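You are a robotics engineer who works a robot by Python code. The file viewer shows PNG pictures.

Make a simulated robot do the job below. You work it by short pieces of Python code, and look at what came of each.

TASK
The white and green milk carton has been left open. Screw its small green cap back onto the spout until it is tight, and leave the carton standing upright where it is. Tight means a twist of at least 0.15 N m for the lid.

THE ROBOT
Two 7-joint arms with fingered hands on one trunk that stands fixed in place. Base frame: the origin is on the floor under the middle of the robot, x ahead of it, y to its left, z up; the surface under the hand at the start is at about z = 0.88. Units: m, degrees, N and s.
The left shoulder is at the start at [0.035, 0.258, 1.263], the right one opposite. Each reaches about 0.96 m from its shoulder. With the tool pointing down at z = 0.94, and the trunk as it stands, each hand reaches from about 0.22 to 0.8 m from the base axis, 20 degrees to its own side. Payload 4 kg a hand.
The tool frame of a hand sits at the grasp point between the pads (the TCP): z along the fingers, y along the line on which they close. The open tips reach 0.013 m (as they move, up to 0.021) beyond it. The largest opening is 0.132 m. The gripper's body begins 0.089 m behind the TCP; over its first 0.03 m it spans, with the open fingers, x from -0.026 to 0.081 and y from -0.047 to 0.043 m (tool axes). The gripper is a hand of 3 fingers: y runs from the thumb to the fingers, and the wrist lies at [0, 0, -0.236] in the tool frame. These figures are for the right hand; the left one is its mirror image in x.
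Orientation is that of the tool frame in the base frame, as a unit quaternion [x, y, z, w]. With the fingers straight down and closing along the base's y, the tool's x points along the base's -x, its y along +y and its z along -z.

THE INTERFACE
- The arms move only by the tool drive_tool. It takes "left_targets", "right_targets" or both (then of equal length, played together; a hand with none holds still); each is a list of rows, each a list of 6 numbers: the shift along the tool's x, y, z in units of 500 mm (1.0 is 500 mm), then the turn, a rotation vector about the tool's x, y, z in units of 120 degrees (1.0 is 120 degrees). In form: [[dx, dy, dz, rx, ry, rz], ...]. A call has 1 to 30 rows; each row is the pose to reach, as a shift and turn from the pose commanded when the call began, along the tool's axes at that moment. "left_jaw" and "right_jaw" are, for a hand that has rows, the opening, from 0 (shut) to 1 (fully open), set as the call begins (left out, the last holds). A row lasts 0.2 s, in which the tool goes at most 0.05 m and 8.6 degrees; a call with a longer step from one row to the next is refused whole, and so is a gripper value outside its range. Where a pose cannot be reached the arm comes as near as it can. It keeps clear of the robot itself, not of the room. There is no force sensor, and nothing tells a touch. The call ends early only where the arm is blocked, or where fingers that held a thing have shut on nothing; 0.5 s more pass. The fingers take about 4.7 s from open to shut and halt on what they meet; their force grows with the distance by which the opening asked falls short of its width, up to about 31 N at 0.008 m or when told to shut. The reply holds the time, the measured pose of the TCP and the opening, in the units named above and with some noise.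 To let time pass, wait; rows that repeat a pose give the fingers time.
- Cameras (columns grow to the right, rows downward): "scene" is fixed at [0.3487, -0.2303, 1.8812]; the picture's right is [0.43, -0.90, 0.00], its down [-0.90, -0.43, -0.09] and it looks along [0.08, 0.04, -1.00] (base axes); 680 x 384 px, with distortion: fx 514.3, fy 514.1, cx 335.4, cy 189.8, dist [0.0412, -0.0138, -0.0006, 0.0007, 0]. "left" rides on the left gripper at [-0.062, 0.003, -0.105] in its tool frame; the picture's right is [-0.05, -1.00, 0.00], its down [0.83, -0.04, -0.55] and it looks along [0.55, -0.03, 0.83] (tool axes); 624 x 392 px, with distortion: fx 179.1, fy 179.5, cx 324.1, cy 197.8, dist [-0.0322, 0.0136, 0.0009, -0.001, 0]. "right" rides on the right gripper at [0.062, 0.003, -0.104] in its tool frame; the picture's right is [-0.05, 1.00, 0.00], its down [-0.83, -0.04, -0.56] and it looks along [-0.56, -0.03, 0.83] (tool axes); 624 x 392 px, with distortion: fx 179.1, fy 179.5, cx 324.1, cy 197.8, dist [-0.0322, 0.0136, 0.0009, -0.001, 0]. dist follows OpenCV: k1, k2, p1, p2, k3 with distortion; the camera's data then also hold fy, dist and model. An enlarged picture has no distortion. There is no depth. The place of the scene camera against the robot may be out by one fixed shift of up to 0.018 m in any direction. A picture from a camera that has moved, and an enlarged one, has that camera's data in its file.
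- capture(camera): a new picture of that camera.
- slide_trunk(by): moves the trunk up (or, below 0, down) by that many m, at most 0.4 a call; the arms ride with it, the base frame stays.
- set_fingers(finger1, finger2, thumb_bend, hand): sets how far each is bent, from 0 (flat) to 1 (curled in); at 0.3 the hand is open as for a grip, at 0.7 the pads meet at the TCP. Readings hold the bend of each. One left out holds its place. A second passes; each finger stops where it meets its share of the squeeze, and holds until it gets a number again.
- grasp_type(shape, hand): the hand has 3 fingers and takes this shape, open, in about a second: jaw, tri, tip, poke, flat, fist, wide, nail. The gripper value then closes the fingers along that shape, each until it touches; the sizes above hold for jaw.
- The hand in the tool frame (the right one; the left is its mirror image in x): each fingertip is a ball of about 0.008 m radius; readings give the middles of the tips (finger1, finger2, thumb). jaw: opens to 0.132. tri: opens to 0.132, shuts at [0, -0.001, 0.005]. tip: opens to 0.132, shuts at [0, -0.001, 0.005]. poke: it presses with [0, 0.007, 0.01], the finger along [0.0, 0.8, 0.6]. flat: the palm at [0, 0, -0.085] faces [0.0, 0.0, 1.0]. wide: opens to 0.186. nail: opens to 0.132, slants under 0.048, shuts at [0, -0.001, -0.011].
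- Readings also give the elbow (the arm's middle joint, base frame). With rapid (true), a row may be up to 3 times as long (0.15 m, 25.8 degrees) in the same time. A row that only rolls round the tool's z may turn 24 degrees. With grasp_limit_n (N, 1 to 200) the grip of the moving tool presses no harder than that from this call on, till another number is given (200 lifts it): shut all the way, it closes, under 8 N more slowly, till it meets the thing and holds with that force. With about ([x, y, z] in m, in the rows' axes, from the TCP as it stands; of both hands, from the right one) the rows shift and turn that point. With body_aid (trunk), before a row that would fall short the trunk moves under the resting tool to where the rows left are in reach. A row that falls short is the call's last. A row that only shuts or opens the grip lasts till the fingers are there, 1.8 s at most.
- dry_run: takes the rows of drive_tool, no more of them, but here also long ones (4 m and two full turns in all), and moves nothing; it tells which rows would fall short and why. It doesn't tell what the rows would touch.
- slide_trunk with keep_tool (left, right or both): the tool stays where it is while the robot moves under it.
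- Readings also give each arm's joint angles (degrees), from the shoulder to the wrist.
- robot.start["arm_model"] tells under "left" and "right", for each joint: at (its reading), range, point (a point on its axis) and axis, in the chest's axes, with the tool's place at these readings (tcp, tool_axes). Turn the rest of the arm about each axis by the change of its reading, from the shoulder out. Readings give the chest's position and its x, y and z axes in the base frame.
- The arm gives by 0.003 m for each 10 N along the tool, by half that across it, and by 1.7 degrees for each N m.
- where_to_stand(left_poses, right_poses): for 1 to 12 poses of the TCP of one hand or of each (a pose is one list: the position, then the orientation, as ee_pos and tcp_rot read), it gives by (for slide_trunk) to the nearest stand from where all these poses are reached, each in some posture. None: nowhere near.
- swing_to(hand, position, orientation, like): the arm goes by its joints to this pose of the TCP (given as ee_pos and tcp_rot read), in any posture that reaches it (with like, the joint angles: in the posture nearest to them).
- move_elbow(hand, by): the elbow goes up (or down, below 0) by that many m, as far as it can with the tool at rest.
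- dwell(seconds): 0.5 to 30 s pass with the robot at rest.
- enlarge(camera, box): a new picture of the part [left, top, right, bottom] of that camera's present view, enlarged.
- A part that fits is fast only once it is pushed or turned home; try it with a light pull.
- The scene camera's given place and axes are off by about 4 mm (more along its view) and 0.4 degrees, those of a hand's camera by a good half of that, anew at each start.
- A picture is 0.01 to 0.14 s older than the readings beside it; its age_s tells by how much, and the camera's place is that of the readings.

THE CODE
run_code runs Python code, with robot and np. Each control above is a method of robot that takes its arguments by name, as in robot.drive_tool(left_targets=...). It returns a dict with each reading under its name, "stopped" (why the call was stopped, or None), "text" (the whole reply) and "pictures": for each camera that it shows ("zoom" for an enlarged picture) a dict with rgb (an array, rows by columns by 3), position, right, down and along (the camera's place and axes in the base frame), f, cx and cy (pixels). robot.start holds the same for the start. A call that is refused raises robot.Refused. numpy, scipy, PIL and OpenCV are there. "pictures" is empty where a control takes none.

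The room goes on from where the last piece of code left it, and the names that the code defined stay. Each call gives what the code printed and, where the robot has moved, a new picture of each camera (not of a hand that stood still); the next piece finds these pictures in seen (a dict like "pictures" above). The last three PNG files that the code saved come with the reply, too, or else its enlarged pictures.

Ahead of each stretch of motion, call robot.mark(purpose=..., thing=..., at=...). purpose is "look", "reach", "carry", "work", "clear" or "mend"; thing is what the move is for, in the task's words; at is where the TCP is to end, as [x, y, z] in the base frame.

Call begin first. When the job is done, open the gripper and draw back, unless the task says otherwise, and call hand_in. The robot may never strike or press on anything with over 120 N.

Request:
begin()

```text
The code runs in /workdir/runs/start0.
time: 0.0
left_ee_pos: [0.4101, -0.0622, 1.2792]
left_tcp_rot: [0.0, 1.0, 0.001, 0.0]
left_gripper_width: 0.132
left_shape: jaw
left_bend: [0.3, 0.3, 0.3]
left_fingertips: [[-0.0117, 0.0739, 0.0054], [0.0122, 0.0745, 0.0045], [0.0004, -0.0753, 0.0037]]
left_joint angles: [109.4, 8.4, -70.1, 79.7, -78.2, 113.7, -13.5]
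left_elbow: [0.3641, 0.2797, 1.3605]
right_ee_pos: [0.3823, -0.5322, 1.251]
right_tcp_rot: [0.001, 1.0, 0.001, -0.001]
right_gripper_width: 0.1318
right_shape: jaw
right_bend: [0.3, 0.3, 0.3]
right_fingertips: [[0.0126, 0.074, 0.0046], [-0.0114, 0.0746, 0.0044], [-0.0008, -0.0747, 0.0032]]
right_joint angles: [24.0, 116.4, -8.7, 94.0, -64.0, 100.0, 89.7]
right_elbow: [0.0138, -0.5642, 1.4138]
trunk travel left (down, up): [-0.292, 0.169]
chest position: [-0.0016, -0.0023, 1.2643]
chest axes: [[0.997, -0.0002, -0.0779], [0.0004, 1.0, 0.0022], [0.0779, -0.0023, 0.997]]
at 0 s; pictures: scene, right, left
```

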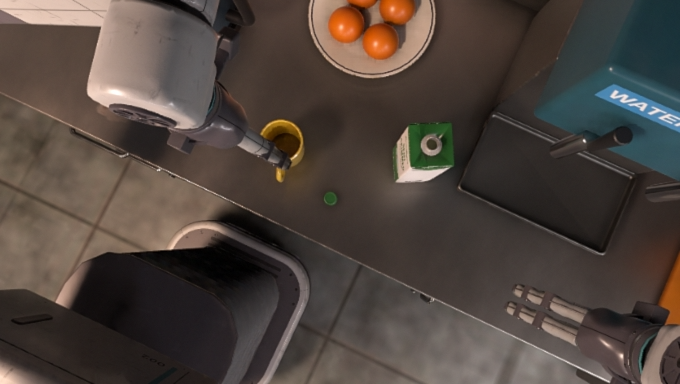

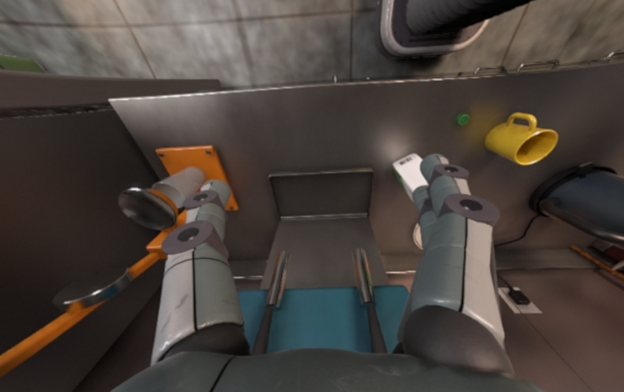

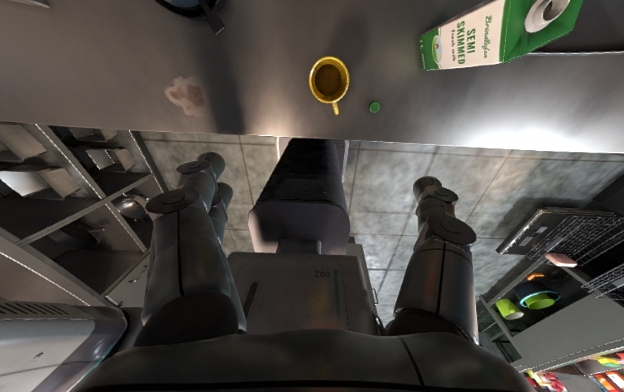

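```python
import cv2, json
from PIL import Image
print(robot.start.keys())
for k,v in robot.start['pictures'].items():
    print(k,{a:b for a,b in v.items() if a!='rgb'})
print(robot.start['arm_model'])
z1=robot.enlarge(camera='scene',box=[375,105,475,195])
z2=robot.enlarge(camera='scene',box=[300,175,360,225])
z3=robot.enlarge(camera='left',box=[400,0,600,110])
for z in (z1,z2,z3):
    print({a:b for a,b in z['pictures']['zoom'].items() if a!='rgb'}, z['pictures']['zoom']['rgb'].shape)
```

```text
dict_keys(['stopped', 'text', 'time', 'left_ee_pos', 'left_tcp_rot', 'left_gripper_width', 'left_shape', 'left_bend', 'left_fingertips', 'left_joint angles', 'left_elbow', 'right_ee_pos', 'right_tcp_rot', 'right_gripper_width', 'right_shape', 'right_bend', 'right_fingertips', 'right_joint angles', 'right_elbow', 'trunk travel left (down, up)', 'chest position', 'chest axes', 'pictures', 'arm_model'])
scene {'position': array([ 0.3487, -0.2303,  1.8812]), 'right': array([ 0.4273, -0.9041,  0.    ]), 'down': array([-0.9002, -0.4255, -0.0924]), 'along': array([ 0.0835,  0.0395, -0.9957]), 'f': 514.3, 'cx': 335.4, 'cy': 189.8, 'fy': 514.1, 'dist': array([ 0.0412, -0.0138, -0.0006,  0.0007,  0.    ]), 'model': 'radial', 'age_s': 0.029}
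right {'position': array([ 0.3207, -0.53  ,  1.3567]), 'right': array([0.0527, 0.9986, 0.0013]), 'down': array([ 0.8313, -0.0446,  0.554 ]), 'along': array([ 0.5534, -0.0281, -0.8325]), 'f': 179.1, 'cx': 324.1, 'cy': 197.8, 'fy': 179.5, 'dist': array([-0.0322,  0.0136,  0.0009, -0.001 ,  0.    ]), 'model': 'radial', 'age_s': 0.043}
left {'position': array([ 0.473 , -0.0588,  1.3834]), 'right': array([ 5.130e-02, -9.986e-01, -2.000e-04]), 'down': array([-0.8296, -0.0428,  0.5566]), 'along': array([-0.5559, -0.0284, -0.8308]), 'f': 179.1, 'cx': 324.1, 'cy': 197.8, 'fy': 179.5, 'dist': array([-0.0322,  0.0136,  0.0009, -0.001 ,  0.    ]), 'model': 'radial', 'age_s': 0.023}
{'left': {'at': [109.36, 8.37, -70.13, 79.7, -78.24, 113.71, -13.53], 'range': [[-66.0, 170.0], [-23.0, 147.0], [-147.0, 147.0], [2.0, 144.0], [-164.0, 164.0], [-115.0, 115.0], [-172.0, 172.0]], 'point': [[0.0365, 0.1875, 0.0003], [0.0365, 0.261, 0.0001], [0.1315, 0.2759, 0.0338], [0.3537, 0.2813, 0.1239], [0.4042, 0.1852, 0.1822], [0.3871, -0.055, 0.2839], [0.3915, -0.0553, 0.2291]], 'axis': [[-0.0002, -1.0, 0.0022], [-0.3341, 0.0021, 0.9425], [-0.9325, -0.1462, -0.3302], [0.3608, -0.3382, -0.8692], [-0.1819, 0.8885, -0.4212], [0.9691, 0.2346, 0.0764], [-0.0795, 0.0038, 0.9968]], 'slides': [False, False, False, False, False, False, False], 'tcp': [0.4059, -0.0559, 0.0483], 'tool_axes': [[-0.9968, -0.0007, -0.0795], [-0.0004, 1.0, -0.0039], [0.0795, -0.0038, -0.9968]]}, 'right': {'at': [23.99, 116.43, -8.72, 93.95, -64.02, 100.02, 89.69], 'range': [[-66.0, 170.0], [-23.0, 147.0], [-147.0, 147.0], [2.0, 144.0], [-164.0, 164.0], [-115.0, 115.0], [-172.0, 172.0]], 'point': [[0.0364, -0.1818, 0.0011], [0.0364, -0.2554, 0.0013], [0.0179, -0.3465, 0.0428], [0.0047, -0.5613, 0.1487], [0.1164, -0.5902, 0.1922], [0.3618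, -0.5264, 0.2557], [0.3662, -0.5266, 0.2009]], 'axis': [[-0.0002, -1.0, 0.0022], [-0.9125, -0.0007, -0.409], [-0.1822, -0.8946, 0.4081], [-0.2236, 0.4419, 0.8687], [0.9678, -0.0052, 0.2518], [0.0062, 1.0, -0.0029], [0.0796, -0.0034, -0.9968]], 'slides': [False, False, False, False, False, False, False], 'tcp': [0.3807, -0.5272, 0.0201], 'tool_axes': [[-0.9968, 0.0005, -0.0796], [0.0007, 1.0, -0.0033], [0.0796, -0.0034, -0.9968]]}}
{'position': array([ 0.3487, -0.2303,  1.8812]), 'right': array([ 0.4273, -0.9041,  0.    ]), 'down': array([-0.9002, -0.4255, -0.0924]), 'along': array([ 0.0835,  0.0395, -0.9957]), 'f': 2202.5, 'cx': -42.6, 'cy': 362.6, 'age_s': 0.029} (385, 680, 3)
{'position': array([ 0.3487, -0.2303,  1.8812]), 'right': array([ 0.4273, -0.9041,  0.    ]), 'down': array([-0.9002, -0.4255, -0.0924]), 'along': array([ 0.0835,  0.0395, -0.9957]), 'f': 3955.3, 'cx': 381.4, 'cy': 114.1, 'age_s': 0.029} (385, 680, 3)
{'position': array([ 0.473 , -0.0588,  1.3834]), 'right': array([ 5.130e-02, -9.986e-01, -2.000e-04]), 'down': array([-0.8296, -0.0428,  0.5566]), 'along': array([-0.5559, -0.0284, -0.8308]), 'f': 563.8, 'cx': -242.5, 'cy': 637.2, 'age_s': 0.023} (388, 624, 3)
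at 0 s; pictures: 002_zoom.png, 003_zoom.png, 004_zoom.png
```

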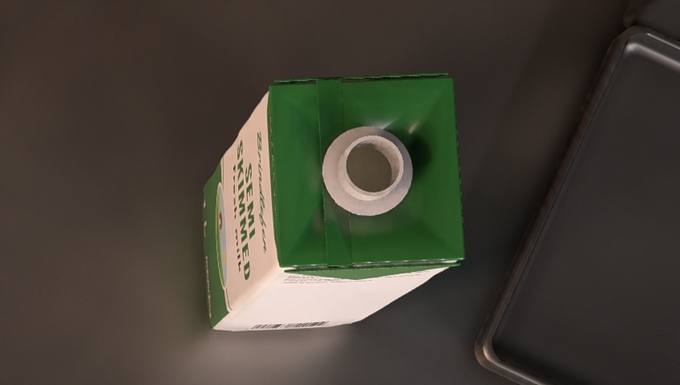

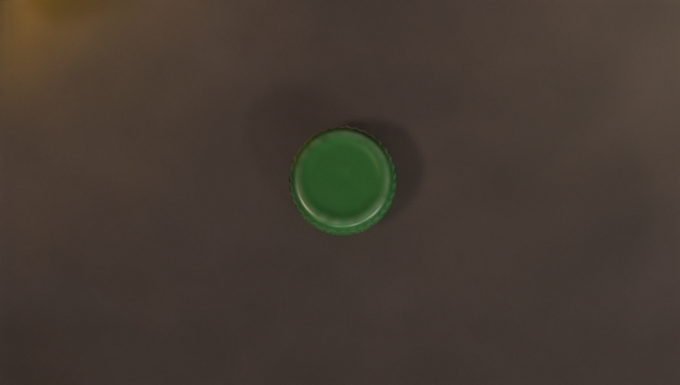

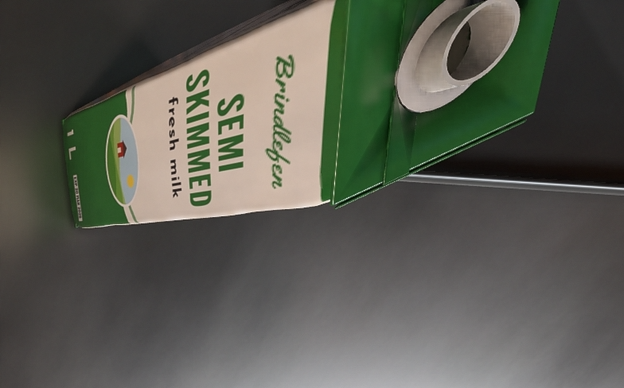

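```python
from scipy.spatial.transform import Rotation as R
def ray(p,u,v):
    if 'dist' in p:
        K=np.array([[p['f'],0,p['cx']],[0,p.get('fy',p['f']),p['cy']],[0,0,1]])
        x,y=cv2.undistortPointsIter(np.array([[[u,v]]],float),K,np.array(p['dist']),None,None,(3,100,1e-9))[0,0]
    else:
        x=(u-p['cx'])/p['f'];y=(v-p['cy'])/p['f']
    d=x*np.array(p['right'])+y*np.array(p['down'])+np.array(p['along'])
    return np.array(p['position']),d/np.linalg.norm(d)
def onz(p,u,v,z):
    o,d=ray(p,u,v);return o+d*(z-o[2])/d[2]
def tri(*rs):
    A=np.zeros((3,3));b=np.zeros(3)
    for o,d in rs:
        M=np.eye(3)-np.outer(d,d);A+=M;b+=M@o
    x=np.linalg.solve(A,b)
    return x,[float(np.linalg.norm(np.cross(x-o,d))) for o,d in rs]
def proj(p,X):
    X=np.atleast_2d(X)-np.array(p['position'])
    c=np.stack([X@np.array(p['right']),X@np.array(p['down']),X@np.array(p['along'])],1)
    if 'dist' in p:
        K=np.array([[p['f'],0,p['cx']],[0,p.get('fy',p['f']),p['cy']],[0,0,1]])
        return cv2.projectPoints(c,np.zeros(3),np.zeros(3),K,np.array(p['dist']))[0][:,0]
    return c[:,:2]/c[:,2:]*p['f']+[p['cx'],p['cy']]
def zoom(cam,box):
    return robot.enlarge(camera=cam,box=box)['pictures']['zoom']
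np.set_printoptions(precision=4,suppress=True)
Z1=z1['pictures']['zoom'];Z2=z2['pictures']['zoom'];Z3=z3['pictures']['zoom']
Z4=zoom('left',[495,0,599,65])
Z5=zoom('right',[380,100,500,200])
Z6=zoom('left',[300,50,404,120])
```

```text
at 0 s; pictures: 005_zoom.png, 006_zoom.png, 007_zoom.png
```

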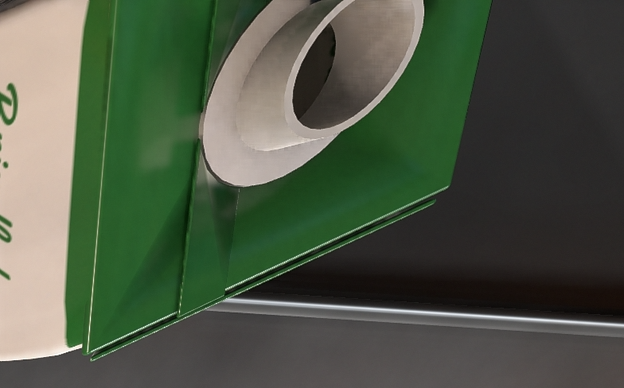

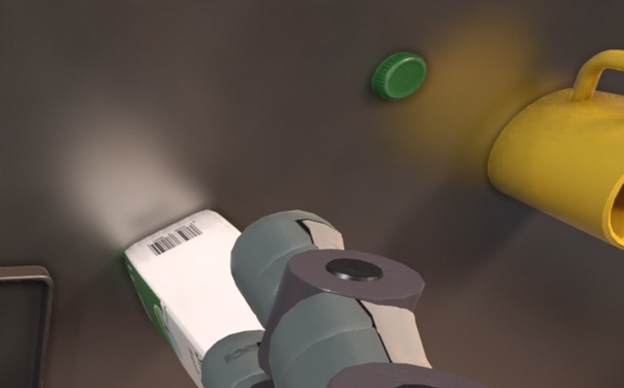

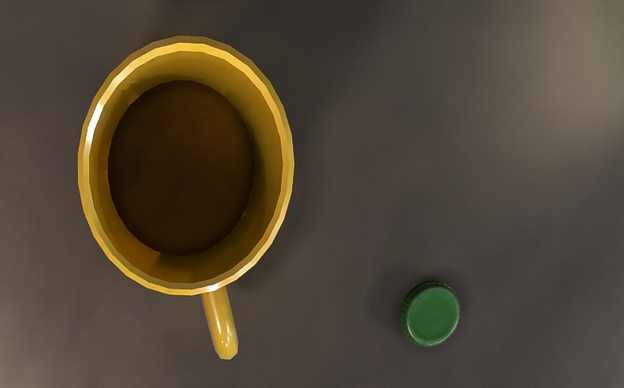

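```python
print('cap',tri(ray(Z2,342.5,177),ray(Z5,404,76.5),ray(Z6,434,316.5)))
print('cap LR',tri(ray(Z5,404,76.5),ray(Z6,434,316.5)))
print('Dbot',tri(ray(Z1,212,329),ray(Z3,77,228),ray(Z5,212,210)))
print('Dbot LR',tri(ray(Z3,77,228),ray(Z5,212,210)))
print('Abot',tri(ray(Z1,204,187),ray(Z3,62,121)))
print('Cbot',tri(ray(Z1,355,321),ray(Z5,124,252)))
print('Dtop',tri(ray(Z1,281,266),ray(Z4,87,353)))
print('Ctop',tri(ray(Z1,464,260),ray(Z4,449,186)))
print('spout',tri(ray(Z1,374.5,167),ray(Z3,483,39)))
print('flange',tri(ray(Z1,367,171),ray(Z3,444,48)))
for z in (.88,.895): print(onz(Z2,342.5,177,z),onz(Z5,404,76.5,z),onz(Z6,434,316.5,z))
Z7=zoom('scene',[405,118,460,172])
Z8=zoom('scene',[340,0,680,260])
Z9=zoom('left',[480,0,600,75])
```

```text
cap (array([ 0.4176, -0.1889,  0.8874]), [0.004161442102048771, 0.0010105700743875236, 0.003425143588331851])
cap LR (array([ 0.4197, -0.1889,  0.8878]), [0.0013932467826337782, 0.0013932467826337652])
Dbot (array([ 0.5008, -0.2883,  0.8821]), [0.004815877770212454, 0.002857061057142895, 0.0021067703346501192])
Dbot LR (array([ 0.5034, -0.2875,  0.8817]), [0.00018468827896759294, 0.00018468827896775693])
Abot (array([ 0.5581, -0.2588,  0.8749]), [0.0025945374645738087, 0.002594537464573633])
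Cbot (array([ 0.5281, -0.3469,  0.8871]), [0.0019531193295867992, 0.0019531193295869288])
Dtop (array([ 0.4997, -0.2899,  1.0954]), [0.003757561205859902, 0.0037575612058600703])
Ctop (array([ 0.5301, -0.3482,  1.0959]), [0.004095102286082431, 0.00409510228608237])
spout (array([ 0.5443, -0.3038,  1.1079]), [0.004155355250848873, 0.004155355250848654])
flange (array([ 0.5451, -0.3032,  1.0947]), [0.0041215928354755085, 0.0041215928354754894])
[ 0.4139 -0.1885  0.88  ] [ 0.42   -0.1828  0.88  ] [ 0.4203 -0.1913  0.88  ]
[ 0.413  -0.1891  0.895 ] [ 0.4169 -0.1937  0.895 ] [ 0.4218 -0.1874  0.895 ]
at 0 s; pictures: 008_zoom.png, 009_zoom.png, 010_zoom.png
```

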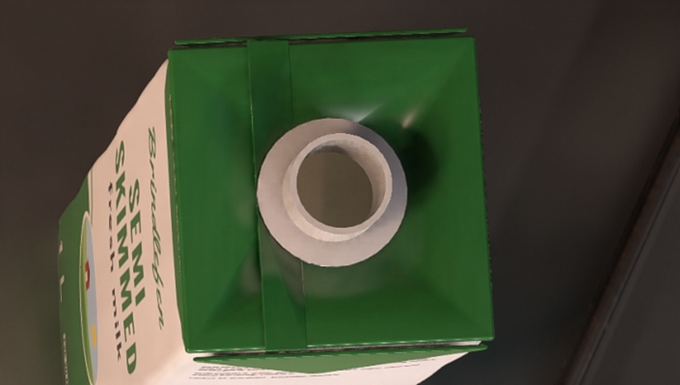

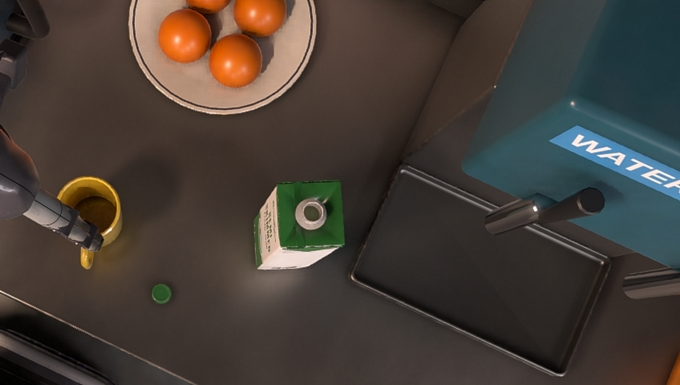

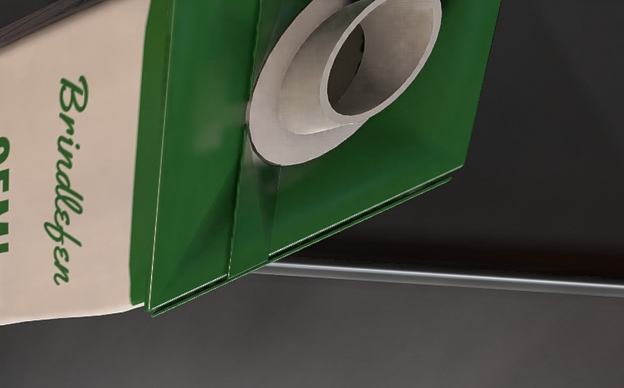

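```python
def quat(M): return R.from_matrix(M).as_quat()
def down(yaw): # yaw: ccw (seen from above) from the start orientation
    return (R.from_euler('z',yaw,degrees=True)*R.from_quat([0,1,0,0])).as_matrix()
print(robot.where_to_stand(left_poses=[[0.547,-0.303,1.12,0,1,0,0]])['text'])
print(robot.where_to_stand(right_poses=[[0.547,-0.303,1.12,0,1,0,0],[0.42,-0.189,0.9,0,1,0,0]])['text'])
Za=zoom('scene',[60,0,330,190])
Zb=zoom('scene',[480,250,680,384])
Zc=zoom('right',[200,140,480,370])
```

```text
by: None
by: 0.0
at 0 s; pictures: scene, 013_zoom.png, 014_zoom.png, 015_zoom.png
```

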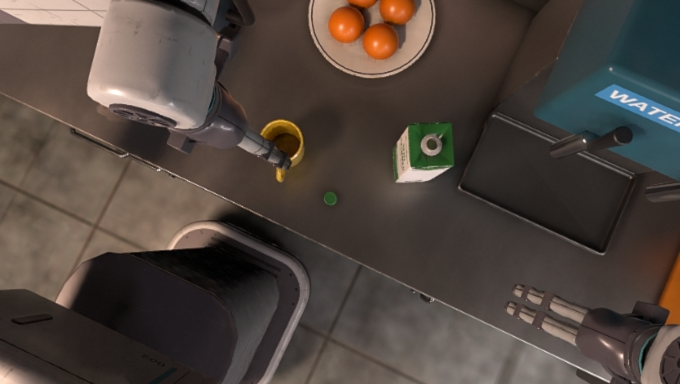

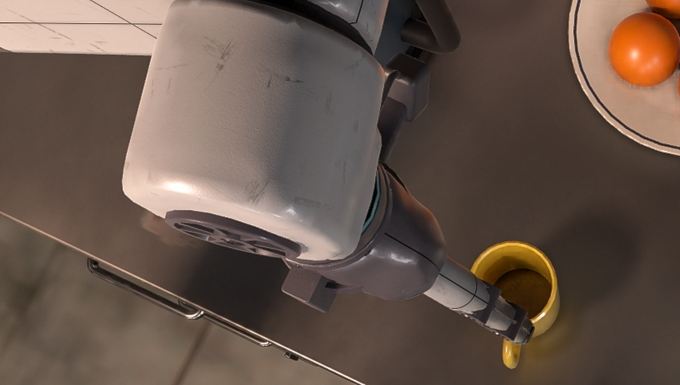

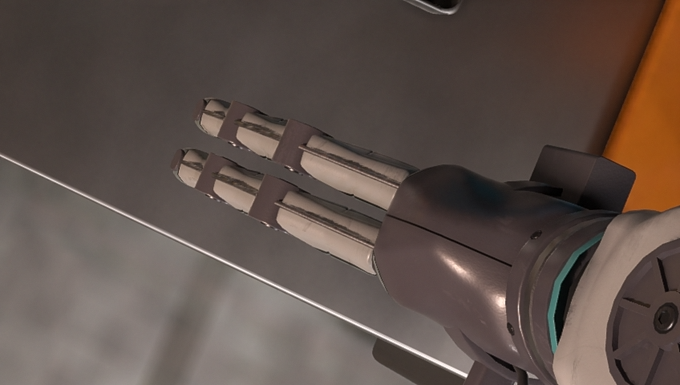

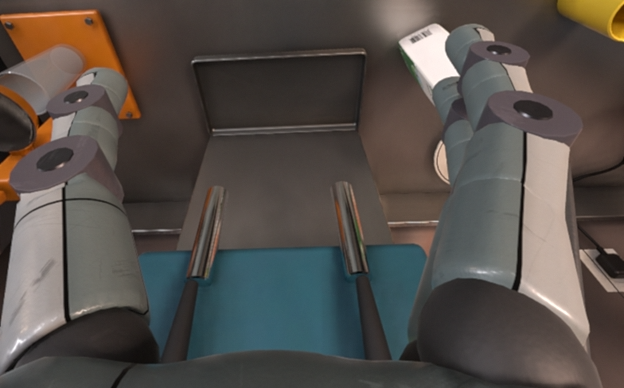

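```python
S0,R0,L0=[robot.start['pictures'][k] for k in ('scene','right','left')]
print('tap tip',tri(ray(S0,553,152),ray(R0,360,251)))
print('tap top',tri(ray(S0,590,139),ray(R0,367,300)))
print('blue corner',tri(ray(S0,536,113),ray(R0,408,287)))
print('tray corner',tri(ray(S0,459,187),ray(R0,373,169)))
print('lever end', [onz(S0,622,134,z) for z in (1.25,1.3,1.35)])
print('mug rim',tri(ray(Za,514,287),ray(Z6,186,165),ray(R0,537,147)))
print('mug rim r',onz(Z6,78,165,.98),onz(Z6,295,165,.98),'handle',onz(Z6,228,358,.96))
print('plate',onz(S0,372,15,.9),onz(S0,372,77,.9))
print('kettle',onz(L0,185,15,.89),onz(R0,535,205,.89),[onz(L0,222,33,z) for z in (.95,1.0,1.1)],[onz(S0,248,22,z) for z in (.95,1.0,1.1)])
for n,(u,v) in dict(A=(272,82),B=(452,78),C=(464,260),D=(281,266)).items(): print(n,onz(Z1,u,v,1.095))
AM=robot.start['arm_model']
def fk(side,q,st=None):
    m=AM[side];st=st or robot.start
    T=np.eye(4);pts=[]
    for i in range(7):
        p=np.array(m['point'][i]);a=np.array(m['axis'][i]);a=a/np.linalg.norm(a)
        pts.append((T@np.r_[p,1])[:3])
        Rm=R.from_rotvec(a*np.radians(q[i]-m['at'][i])).as_matrix()
        Ti=np.eye(4);Ti[:3,:3]=Rm;Ti[:3,3]=p-Rm@p
        T=T@Ti
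    C=np.array(st['chest axes']).T;c=np.array(st['chest position'])
    return c+C@(T@np.r_[m['tcp'],1])[:3], C@T[:3,:3]@np.array(m['tool_axes']).T, np.array(pts)@C.T+c
print(fk('right',AM['right']['at']));print(fk('left',AM['left']['at']))
Zd=zoom('right',[445,105,480,133])
```

```text
tap tip (array([ 0.6034, -0.4711,  1.1211]), [0.003702026149288632, 0.003702026149288932])
tap top (array([ 0.607 , -0.4767,  1.2146]), [0.00194301710939341, 0.0019430171093933928])
blue corner (array([ 0.617 , -0.404 ,  1.1921]), [6.068738289577811e-05, 6.068738289555048e-05])
tray corner (array([ 0.5376, -0.4035,  0.8959]), [6.733603808946036e-05, 6.733603808936714e-05])
lever end [array([ 0.6144, -0.4943,  1.25  ]), array([ 0.5933, -0.4734,  1.3   ]), array([ 0.5723, -0.4525,  1.35  ])]
mug rim (array([ 0.4669, -0.0691,  0.9731]), [0.00570350103983864, 0.006474303011033919, 0.0018670295762456526])
mug rim r [ 0.4714 -0.0306  0.98  ] [ 0.4753 -0.1064  0.98  ] handle [ 0.4094 -0.0901  0.96  ]
plate [ 0.7741 -0.1088  0.9   ] [ 0.6613 -0.1614  0.9   ]
kettle [0.5653 0.2224 0.89  ] [0.6955 0.1461 0.89  ] [array([0.5346, 0.1306, 0.95  ]), array([0.5275, 0.1088, 1.    ]), array([0.5133, 0.0651, 1.1   ])] [array([0.6413, 0.0884, 0.95  ]), array([0.6255, 0.0713, 1.    ]), array([0.5941, 0.0371, 1.1   ])]
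A [ 0.5558 -0.2586  1.095 ]
B [ 0.5851 -0.317   1.095 ]
C [ 0.5261 -0.3482  1.095 ]
D [ 0.496  -0.2895  1.095 ]
(array([ 0.3793, -0.5296,  1.2535]), array([[-1.    ,  0.0008,  0.0017],
       [ 0.0009,  1.    , -0.0011],
       [-0.0017, -0.0011, -1.    ]]), array([[ 0.0347, -0.1841,  1.2622],
       [ 0.0347, -0.2577,  1.2622],
       [ 0.0194, -0.3489,  1.3048],
       [ 0.0144, -0.5639,  1.411 ],
       [ 0.1292, -0.593 ,  1.4456],
       [ 0.3788, -0.5294,  1.4899],
       [ 0.3789, -0.5294,  1.4349]]))
(array([ 0.4068, -0.0584,  1.2807]), array([[-1.    , -0.0003,  0.0016],
       [-0.0003,  1.    , -0.0015],
       [-0.0016, -0.0017, -1.    ]]), array([[ 0.0349,  0.1852,  1.2622],
       [ 0.0349,  0.2587,  1.2621],
       [ 0.1322,  0.2735,  1.2884],
       [ 0.3608,  0.2786,  1.3609],
       [ 0.4157,  0.1824,  1.4149],
       [ 0.4064, -0.058 ,  1.5171],
       [ 0.4066, -0.0582,  1.4621]]))
at 0 s; pictures: 017_zoom.png
```

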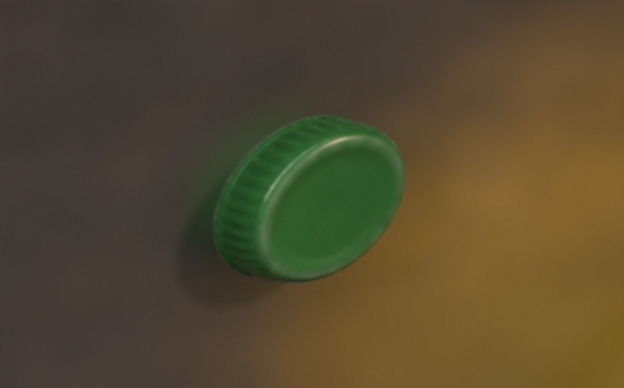

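```python
from scipy.optimize import least_squares
from scipy.interpolate import CubicSpline, PchipInterpolator
from scipy.spatial.transform import Slerp
ANG=np.linspace(0,2*np.pi,72,endpoint=False);DIRS=np.stack([np.cos(ANG),np.sin(ANG)],1)
def circ(c,r,n=120,M=np.eye(3)):
    a=np.linspace(0,2*np.pi,n,endpoint=False);return np.array(c)+r*np.stack([np.cos(a),np.sin(a),0*a],1)@M.T
def green(p,seed,th=3):
    im=cv2.GaussianBlur(p['rgb'],(0,0),1).astype(int)
    m=((im[...,1]-np.maximum(im[...,0],im[...,2]))>th).astype(np.uint8)
    n,l=cv2.connectedComponents(m);m=(l==l[int(seed[1]),int(seed[0])])
    return np.argwhere(m)[:,::-1]
def capmodel(x,y,z0,r,h):
    return np.vstack([circ([x,y,z0],r),circ([x,y,z0+h-.001],r),circ([x,y,z0+h],r-.001)])
for p,s in ((Zd,(330,210)),(Z6,(434,316)),(Z2,(342,177))):
    sup=(green(p,s,0)@DIRS.T).max(0)
    f=lambda v:(proj(p,capmodel(v[0],v[1],.879,v[2],v[3]))@DIRS.T).max(0)-sup
    r=least_squares(f,[.42,-.189,.013,.012],x_scale=.001);print(r.x,np.std(r.fun))
cmd={s:(np.array(robot.start[s+'_ee_pos']),R.from_quat(robot.start[s+'_tcp_rot']).as_matrix()) for s in ('left','right')}
last=robot.start
def rows(side,poses):
    p0,M0=cmd[side]
    return [list(map(float,np.r_[M0.T@(np.array(p)-p0)/.5,R.from_matrix(M0.T@M).as_rotvec(degrees=True)/120])) for p,M in poses]
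def steps(side,poses):
    P=[cmd[side]]+list(poses)
    return max(np.linalg.norm(a[0]-b[0]) for a,b in zip(P,P[1:])),max(np.degrees(R.from_matrix(a[1].T@b[1]).magnitude()) for a,b in zip(P,P[1:]))
def go(left=None,right=None,quiet=False,**kw):
    global last
    if left is not None: kw['left_targets']=rows('left',left)
    if right is not None: kw['right_targets']=rows('right',right)
    last=robot.drive_tool(**kw)
    if left is not None: cmd['left']=(np.array(left[-1][0]),left[-1][1])
    if right is not None: cmd['right']=(np.array(right[-1][0]),right[-1][1])
    if not quiet or last['stopped']: print(last['text'])
    return last
def path(pts,n):
    pts=np.array(pts,float);d=np.r_[0,np.cumsum(np.linalg.norm(np.diff(pts,axis=0),axis=1))]
    return CubicSpline(d/d[-1],pts,bc_type='natural')(np.linspace(0,1,n+1)[1:])
n=22
P=path([cmd['right'][0],[.365,-.40,1.10],[.37,-.28,1.0],[.418,-.19,.945]],n)
pr=[(p,down(179*(i+1)/n)) for i,p in enumerate(P)]
print(P,steps('right',pr))
print(robot.dry_run(right_targets=rows('right',pr))['text'])
```

```text
[ 0.4171 -0.1957  0.0131  0.0196] 1.3473613353892164
[ 0.4214 -0.1879  0.0136  0.0105] 0.3457465165957003
[ 0.4129 -0.189   0.0137  0.0034] 0.2909806253591245
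[[ 0.3804 -0.5188  1.2345]
 [ 0.3785 -0.5053  1.218 ]
 [ 0.3766 -0.4917  1.2015]
 [ 0.3747 -0.478   1.1851]
 [ 0.3729 -0.4641  1.1689]
 [ 0.371  -0.4499  1.1528]
 [ 0.3692 -0.4355  1.1368]
 [ 0.3674 -0.4207  1.121 ]
 [ 0.3656 -0.4055  1.1055]
 [ 0.3639 -0.3899  1.0902]
 [ 0.3624 -0.3739  1.0752]
 [ 0.3613 -0.3576  1.0606]
 [ 0.361  -0.341   1.0464]
 [ 0.3617 -0.3242  1.0328]
 [ 0.3636 -0.3073  1.0197]
 [ 0.367  -0.2904  1.0073]
 [ 0.3722 -0.2735  0.9956]
 [ 0.3792 -0.2567  0.9846]
 [ 0.3876 -0.24    0.9742]
 [ 0.3972 -0.2233  0.9642]
 [ 0.4074 -0.2066  0.9546]
 [ 0.418  -0.19    0.945 ]] (np.float64(0.021978159572501973), np.float64(8.252543728719235))
every row is in reach
right fingertips at the last pose, as now bent (base frame): [[0.428, -0.264, 0.942], [0.404, -0.264, 0.942], [0.419, -0.115, 0.943]]
at 0 s; pictures: scene
```

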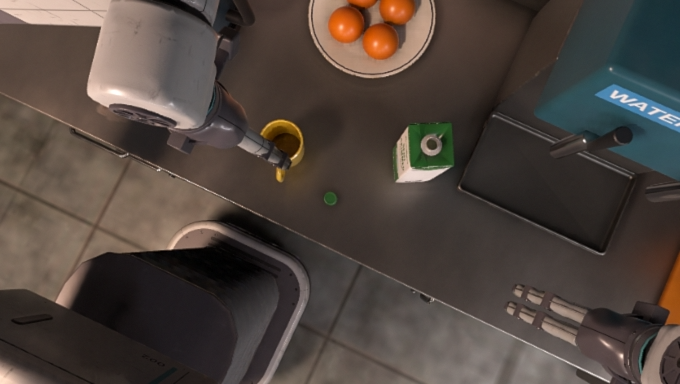

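```python
n=15
P=path([cmd['right'][0],[.378,-.40,1.115],[.385,-.28,1.01],[.419,-.19,.945]],n)
pr=[(p,down(100*(i+1)/n)) for i,p in enumerate(P)]
print(steps('right',pr))
d=robot.dry_run(right_targets=rows('right',pr))['text'];print(d)
if 'every row' in d:
    robot.mark(purpose='reach',thing='small green cap',at=[.419,-.19,.898])
    go(right=pr,right_jaw=0.36)
```

```text
(np.float64(0.0312892755979343), np.float64(6.78319204585355))
every row is in reach
right fingertips at the last pose, as now bent (base frame): [[0.348, -0.215, 0.942], [0.344, -0.191, 0.942], [0.492, -0.177, 0.943]]
time: 3.6
left_ee_pos: [0.409, -0.0621, 1.2796]
left_tcp_rot: [0.0, 1.0, 0.001, 0.0]
left_gripper_width: 0.132
left_shape: jaw
left_bend: [0.3, 0.3, 0.3]
left_fingertips: [[-0.0117, 0.0739, 0.0054], [0.0122, 0.0745, 0.0045], [0.0004, -0.0753, 0.0037]]
left_joint angles: [109.5, 8.1, -70.1, 79.6, -78.2, 113.8, -13.3]
left_elbow: [0.3587, 0.277, 1.3624]
right_ee_pos: [0.4198, -0.1919, 0.9454]
right_tcp_rot: [0.766, -0.643, 0.0, -0.001]
right_gripper_width: 0.0474
right_shape: jaw
right_bend: [0.56, 0.56, 0.56]
right_fingertips: [[0.0116, 0.0325, 0.0057], [-0.0118, 0.0318, 0.005], [0.0002, -0.0325, 0.0041]]
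right_joint angles: [-50.2, 140.7, 34.8, 113.8, -73.9, 52.9, 45.8]
right_elbow: [0.2721, -0.4579, 1.4021]
right joints allow a turn about the tool's z of: [130.0, -220.0]
trunk travel left (down, up): [-0.292, 0.169]
chest position: [-0.0003, -0.0029, 1.2654]
chest axes: [[0.9969, 0.0001, -0.0785], [0.0, 1.0, 0.0014], [0.0785, -0.0014, 0.9969]]
at 4 s; pictures: scene, right
```

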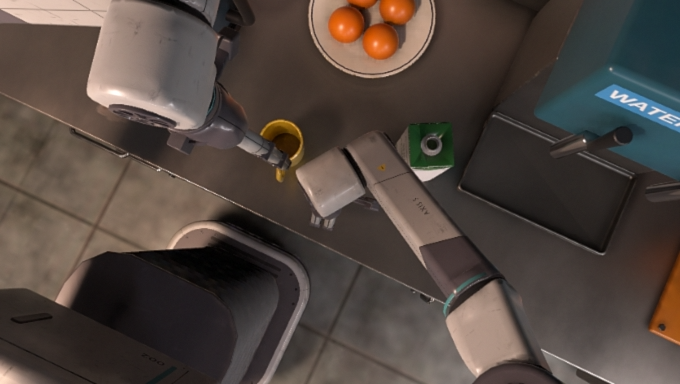

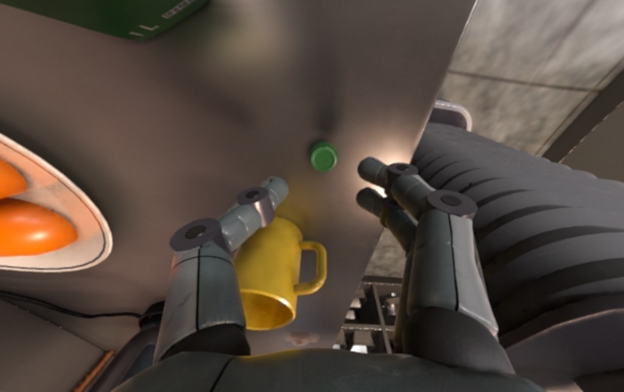

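```python
S1,R1=seen['scene'],seen['right']
print(fk('right',last['right_joint angles'],last))
for (u,v,z) in ((380,131,1.2),(410,172,1.25),(440,205,1.3)): print(onz(S1,u,v,z))
Ze=zoom('right',[298,138,350,171])
Zf=zoom('left',[300,0,600,190])
Zg=zoom('right',[250,130,430,240])
L1=robot.capture(camera='left')['pictures']['left']
sup=(green(Ze,(312,225),0)@DIRS.T).max(0)
for z0 in (.874,.877,.88):
    f=lambda v:(proj(Ze,capmodel(v[0],v[1],z0,v[2],v[3]))@DIRS.T).max(0)-sup
    r=least_squares(f,[.42,-.189,.013,.012],x_scale=.001);print(z0,r.x,np.std(r.fun))
```

```text
(array([ 0.4175, -0.1902,  0.9479]), array([[ 0.174 , -0.9847,  0.0047],
       [-0.9847, -0.1741, -0.001 ],
       [ 0.0018, -0.0044, -1.    ]]), array([[ 0.0361, -0.1847,  1.2634],
       [ 0.0361, -0.2583,  1.2634],
       [ 0.1003, -0.3228,  1.3091],
       [ 0.2744, -0.4594,  1.4015],
       [ 0.3561, -0.3935,  1.3369],
       [ 0.4164, -0.19  ,  1.1843],
       [ 0.4167, -0.1901,  1.1293]]))
[ 0.5031 -0.2235  1.2   ]
[ 0.461  -0.2791  1.25  ]
[ 0.4323 -0.3214  1.3   ]
0.874 [ 0.4209 -0.1907  0.0125  0.022 ] 5.778101282064234
0.877 [ 0.421  -0.1917  0.0123  0.0216] 5.778101282251706
0.88 [ 0.4212 -0.1928  0.0121  0.0212] 5.7781012824716385
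at 4 s; pictures: 023_zoom.png, 024_zoom.png, 025_zoom.png
```

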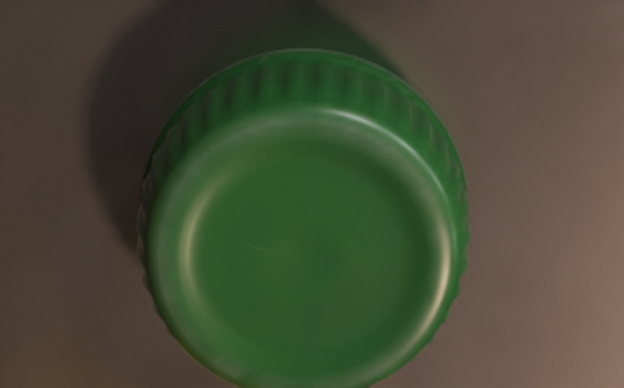

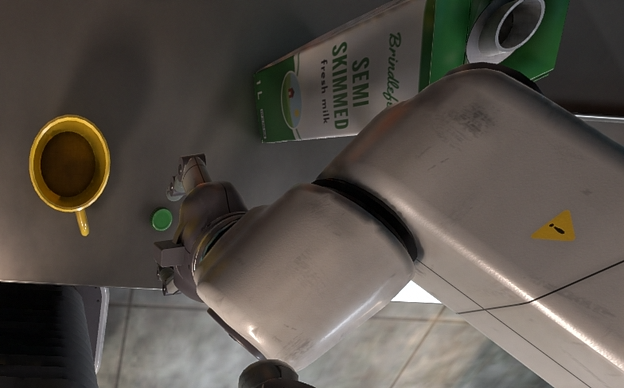

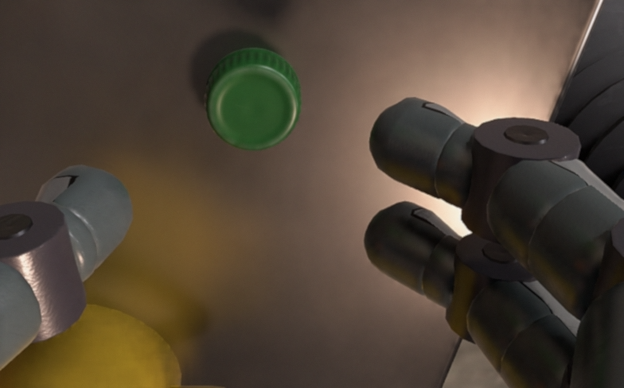

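```python
Ze=zoom('right',[296,138,352,176])
Zh=zoom('right',[110,0,230,70])
def pose(side,st=None):
    st=st or last
    return np.array(st[side+'_ee_pos']),R.from_quat(st[side+'_tcp_rot']).as_matrix()
def draw(p,items,name):
    im=p['rgb'].copy()
    for X,c in items:
        for u,v in proj(p,X):
            if abs(u)<5000 and abs(v)<5000: cv2.circle(im,(int(round(u)),int(round(v))),1,c,-1)
    Image.fromarray(im).save(name)
def ball(p,c,r,n=40):
    d=np.array(c)-p['position'];d/=np.linalg.norm(d);a=np.cross(d,[1,0,0]);a/=np.linalg.norm(a)
    return circ(c,r,n,np.stack([a,np.cross(d,a),d],1))
p,M=pose('right')
tips=[p+M@np.array(t) for t in last['right_fingertips']]
print(proj(Zg,tips))
draw(Zg,[(ball(Zg,t,.008),(255,0,0)) for t in tips],'a.png')
Image.fromarray(Ze['rgb']).save('b.png');Image.fromarray(np.clip(Zh['rgb']*2.0,0,255).astype(np.uint8)).save('c.png')
```

```text
[[423.4931 124.322 ]
 [409.7269 229.045 ]
 [ 96.8549 194.913 ]]
at 4 s; pictures: a.png, b.png, c.png
```

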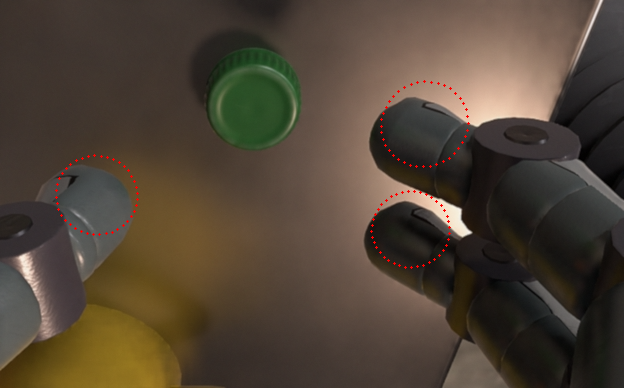

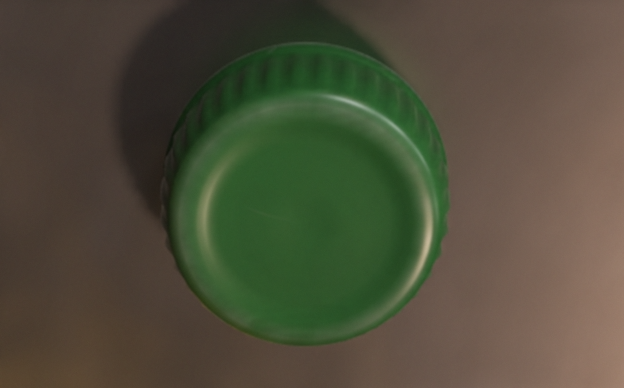

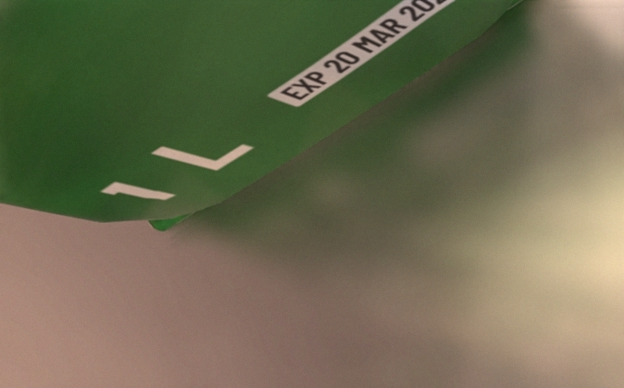

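```python
CAL={'scene':np.zeros(6),'left':np.zeros(6),'right':np.zeros(6)}
def cor(p,cam,cal=None):
    c=(cal or CAL)[cam];q=dict(p)
    B=np.stack([p['right'],p['down'],p['along']],1)
    q['position']=p['position']+B@c[:3];B2=B@R.from_rotvec(c[3:]).as_matrix()
    q['right'],q['down'],q['along']=B2.T
    return q
obs=[('cap',Z2,'scene',342.5,177),('cap',Zd,'right',332,207),('cap',Z6,'left',434,316.5),('cap',Ze,'right',307,220),
('Db',Z1,'scene',212,329),('Db',Z3,'left',77,228),('Db',Z5,'right',212,210),
('Cb',Z1,'scene',355,321),('Cb',Z5,'right',124,252),
('Ab',Z3,'left',62,121),('Ab',Zh,'right',160,231),
('Dt',Z1,'scene',281,266),('Dt',Z4,'left',87,353),('Ct',Z1,'scene',464,260),('Ct',Z4,'left',449,186),
('sp',Z1,'scene',374.5,167),('sp',Z3,'left',483,39),('fl',Z1,'scene',367,171),('fl',Z3,'left',444,48)]
known=[(tips[0],Zg,'right',413,140),(tips[1],Zg,'right',402,240),(tips[2],Zg,'right',92,205)]
def res1(X,p,u,v,s0=.0005):
    d=(X-p['position'])@p['along'];return (proj(p,X)[0]-[u,v])/p['f']*d/np.hypot(s0,d*.0012)
def bundle(obs,known,extra=None):
    names=sorted({o[0] for o in obs})
    X0=[tri(*[ray(o[1],o[3],o[4]) for o in obs if o[0]==n])[0] for n in names]
    sig=np.r_[[.008]*3,[.005]*3,[.002]*3,[.003]*3,[.002]*3,[.003]*3]
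    def unpack(v): return {'scene':v[:6],'left':v[6:12],'right':v[12:18]},dict(zip(names,v[18:].reshape(-1,3)))
    def f(v):
        cal,X=unpack(v);r=[v[:18]/sig]
        for n,p,c,u,w in obs: r.append(res1(X[n],cor(p,c,cal),u,w,.0015 if n in('Ab','Cb','Db') else .0005))
        for x,p,c,u,w in known: r.append(res1(x,cor(p,c,cal),u,w))
        if extra: r.append(extra(cal,X))
        return np.concatenate(r)
    r=least_squares(f,np.r_[np.zeros(18),np.ravel(X0)],x_scale=.001)
    sd=np.sqrt(np.diag(np.linalg.inv(r.jac.T@r.jac)))
    return unpack(r.x),unpack(sd),r
(cal,X),(scal,sX),r=bundle(obs,known)
print(cal,r.cost)
for k in X: print(k,X[k],sX[k])
CAL=cal
for p,c,w in ((Ze,'right',287),(Z2,'scene',107)):
    q=cor(p,c);print('dia',w/p['f']*((X['cap']-[0,0,.003]-q['position'])@q['along']))
c=X['cap']
for p,nm in ((Ze,'a.png'),(Zd,'b.png')):
    draw(cor(p,'right'),[(circ(c,.0118),(255,0,0)),(circ(c-[0,0,.002],.0134),(255,255,0)),(circ(c-[0,0,.014],.0134),(0,255,255))],nm)
```

```text
{'scene': array([ 0.0032, -0.0053, -0.0006, -0.0004,  0.0002, -0.0011]), 'left': array([ 0.0012,  0.0016,  0.0006, -0.0007,  0.0005,  0.0018]), 'right': array([ 0.002 , -0.0027, -0.    , -0.0041, -0.0042,  0.0001])} 8.23876978403863
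Ab [ 0.5575 -0.2594  0.883 ] [0.0019 0.0014 0.0035]
Cb [ 0.5321 -0.3469  0.883 ] [0.0023 0.0019 0.0058]
Ct [ 0.5317 -0.3486  1.0991] [0.0013 0.0025 0.0031]
Db [ 0.5017 -0.2895  0.8836] [0.0013 0.0013 0.0033]
Dt [ 0.5011 -0.2901  1.0993] [0.0011 0.0022 0.0032]
cap [ 0.4192 -0.1906  0.8904] [0.0006 0.0011 0.0024]
fl [ 0.5467 -0.3039  1.0976] [0.0013 0.0023 0.0032]
sp [ 0.546  -0.3045  1.1107] [0.0013 0.0023 0.0031]
dia 0.02665165294303705
dia 0.026988594952554956
at 4 s; pictures: a.png, b.png
```

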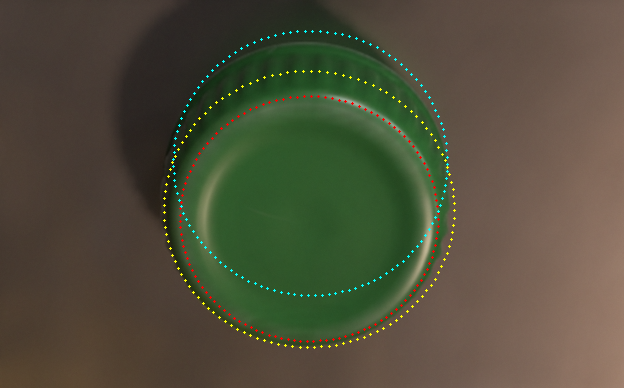

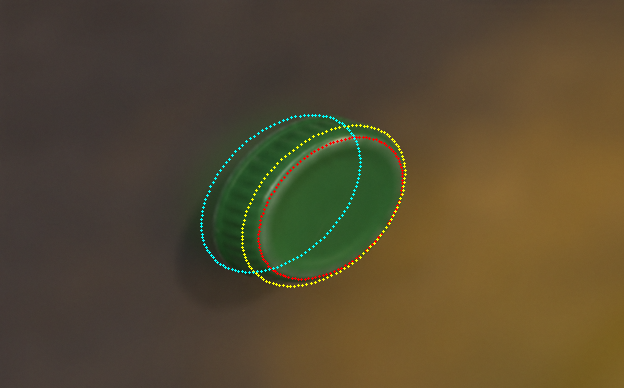

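```python
a=robot.capture(camera='right');print(a.keys(),a['text'])
for i in range(4):
    q=robot.capture(camera='right')['pictures']['right'];print(q['position'],q['along'],q['right'])
print(R1['position'],Ze['position'],Zg['position'],Zh['position'])
print(p if not isinstance(p,dict) else pose('right'))
```

```text
dict_keys(['stopped', 'text', 'taken', 'pictures']) taken
[ 0.4271 -0.2518  1.0495] [-0.0653  0.5528 -0.8307] [-0.9924 -0.123  -0.0039]
[ 0.4271 -0.2518  1.0495] [-0.0653  0.5528 -0.8307] [-0.9924 -0.123  -0.0039]
[ 0.4271 -0.2518  1.0495] [-0.0653  0.5528 -0.8307] [-0.9924 -0.123  -0.0039]
[ 0.4271 -0.2518  1.0495] [-0.0653  0.5528 -0.8307] [-0.9924 -0.123  -0.0039]
[ 0.4271 -0.2518  1.0495] [ 0.4271 -0.2518  1.0495] [ 0.4271 -0.2518  1.0495] [ 0.4271 -0.2518  1.0495]
(array([ 0.4198, -0.1919,  0.9454]), array([[ 0.1733, -0.9849,  0.0013],
       [-0.9849, -0.1733,  0.0015],
       [-0.0013, -0.0015, -1.    ]]))
at 4 s; pictures: none, as the robot has not moved
```

```python
cmd['right']=(np.array([.4196,-.1915,.9452]),down(100))
p0=cmd['right'][0];pg=np.array([.4205,-.190,.893])
pr=[(np.r_[pg[:2],z],down(100)) for z in (.922,.905,.896,.893)]
go(right=pr)
Zi=zoom('right',[250,140,430,250])
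```

```text
time: 5.0
left_ee_pos: [0.41, -0.0627, 1.2792]
left_tcp_rot: [0.0, 1.0, 0.001, 0.0]
left_gripper_width: 0.132
left_shape: jaw
left_bend: [0.3, 0.3, 0.3]
left_fingertips: [[-0.0117, 0.0739, 0.0054], [0.0122, 0.0745, 0.0045], [0.0004, -0.0753, 0.0037]]
left_joint angles: [109.4, 8.1, -70.2, 79.6, -78.2, 113.7, -13.4]
left_elbow: [0.3587, 0.277, 1.3624]
right_ee_pos: [0.4206, -0.1896, 0.8941]
right_tcp_rot: [0.767, -0.642, -0.001, 0.001]
right_gripper_width: 0.0479
right_shape: jaw
right_bend: [0.56, 0.56, 0.56]
right_fingertips: [[0.0116, 0.0325, 0.0057], [-0.0118, 0.0318, 0.005], [0.0002, -0.0325, 0.0041]]
right_joint angles: [-57.0, 143.8, 33.9, 110.6, -77.5, 48.0, 47.9]
right_elbow: [0.2948, -0.4437, 1.3754]
right joints allow a turn about the tool's z of: [120.0, -220.0]
trunk travel left (down, up): [-0.292, 0.169]
chest position: [-0.0005, -0.0024, 1.2658]
chest axes: [[0.9969, 0.0, -0.0781], [0.0, 1.0, 0.001], [0.0781, -0.001, 0.9969]]
at 5 s; pictures: scene, right, 035_zoom.png
```

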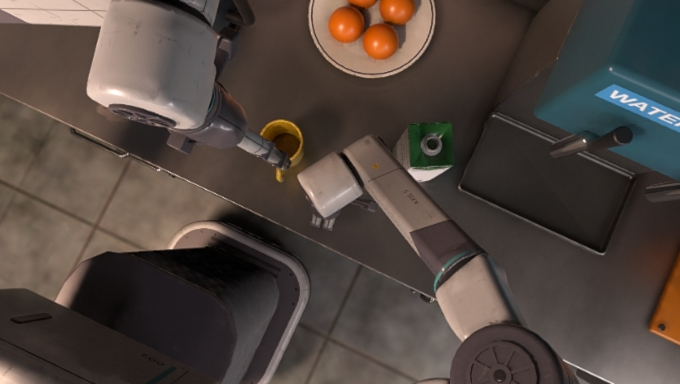

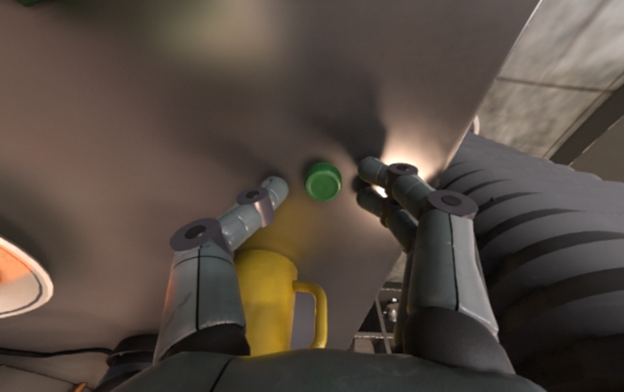

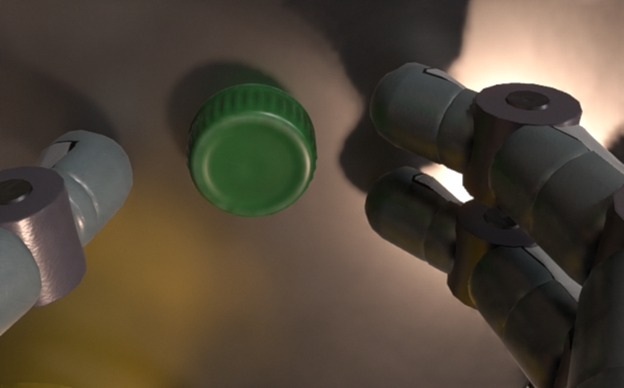

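```python
Zj=zoom('right',[290,158,356,204])
def fitcap_edges(p,c0,r0,r1,n=72):
    im=cv2.GaussianBlur(p['rgb'].astype(np.float32),(0,0),1.2)
    g=(im[...,1]-im[...,0])/(im.sum(2)+10)
    out=[]
    for a in np.linspace(0,2*np.pi,n,endpoint=False):
        rr=np.arange(r0,r1,.5);u=c0[0]+rr*np.cos(a);v=c0[1]+rr*np.sin(a)
        s=cv2.remap(g,u[None].astype(np.float32),v[None].astype(np.float32),cv2.INTER_LINEAR,borderMode=cv2.BORDER_REPLICATE)[0]
        i=np.argmin(np.gradient(s));out.append((u[i],v[i]))
    return np.array(out)
E1=fitcap_edges(Ze,(306,195),125,170);E2=fitcap_edges(Zj,(312,195),130,190)
el1=cv2.fitEllipse(E1.astype(np.float32));el2=cv2.fitEllipse(E2.astype(np.float32))
print(el1,el2,Ze['f'],Zj['f'])
def capm(c,r,h,fl=.0015,M=np.eye(3),tp=0.0):
    c=np.array(c);z=M[:,2]
    return np.vstack([circ(c-h*z,r,M=M),circ(c-fl*z,r-tp,M=M),circ(c-.3*fl*z,r-tp-.3*fl,M=M),circ(c,r-tp-fl,M=M)])
def sdist(pts,model):
    sup=(model@DIRS.T).max(0);return (pts@DIRS.T-sup).max(1)
f=lambda v:np.concatenate([sdist(E,proj(cor(p,'right'),capm(v[:3]+np.r_[o*v[5:7],0],v[3],v[4]))) for E,p,o in((E1,Ze,1),(E2,Zj,0))])
r=least_squares(f,[.419,-.1906,.89,.0133,.0115,0,0],x_scale=.001,loss='soft_l1');print(r.x,np.std(r.fun))
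p,M=pose('right');print('cap top in tool',M.T@(r.x[:3]-p))
im=Zj['rgb'].copy()
for u,v in E2: cv2.circle(im,(int(u),int(v)),2,(255,0,0),-1)
Image.fromarray(im).save('a.png')
```

```text
((306.7984619140625, 194.63351440429688), (284.44281005859375, 303.8697204589844), 2.815849781036377) ((312.8686218261719, 204.89369201660156), (317.50787353515625, 329.4729919433594), 8.092408180236816) 1818.6 1510.6
[ 0.4206 -0.1924  0.8905  0.013   0.0108 -0.0011  0.0016] 2.7154286352051518
cap top in tool [0.0027 0.0005 0.0036]
at 5 s; pictures: a.png
```

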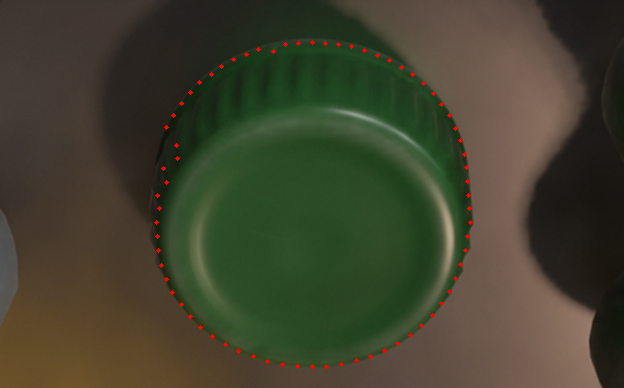

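```python
p0,M0=cmd['right']
go(right=[(p0+M0@[.0017,-.0005,.0025],M0)],quiet=True)
def brief(s='right'):
    p,M=pose(s);e=R.from_matrix(cmd[s][1].T@M).as_rotvec(degrees=True)
    print(s,'t',last['time'],'pos',p,'err mm',((p-cmd[s][0])*1000).round(1),'rot err',e.round(2),'w',last[s+'_gripper_width'],'tips',last[s+'_fingertips'],'q',last[s+'_joint angles'],last['stopped'])
brief()
Zk=zoom('right',[290,158,356,204]);Zi=zoom('right',[250,140,430,250])
E3=fitcap_edges(Zk,(312,205),130,190);print(cv2.fitEllipse(E3.astype(np.float32)))
```

```text
right t 5.6 pos [ 0.4216 -0.1895  0.8949] err mm [0.3 2.1 4.4] rot err [-0.24 -0.1   0.02] w 0.0483 tips [[0.0127, 0.033, 0.0049], [-0.012, 0.0325, 0.0045], [-0.0002, -0.0322, 0.0033]] q [-57.2, 143.7, 34.0, 110.3, -77.2, 48.1, 47.5] None
((322.133544921875, 206.23452758789062), (318.67529296875, 329.7048645019531), 6.828993797302246)
at 6 s; pictures: scene, 039_zoom.png, 040_zoom.png
```

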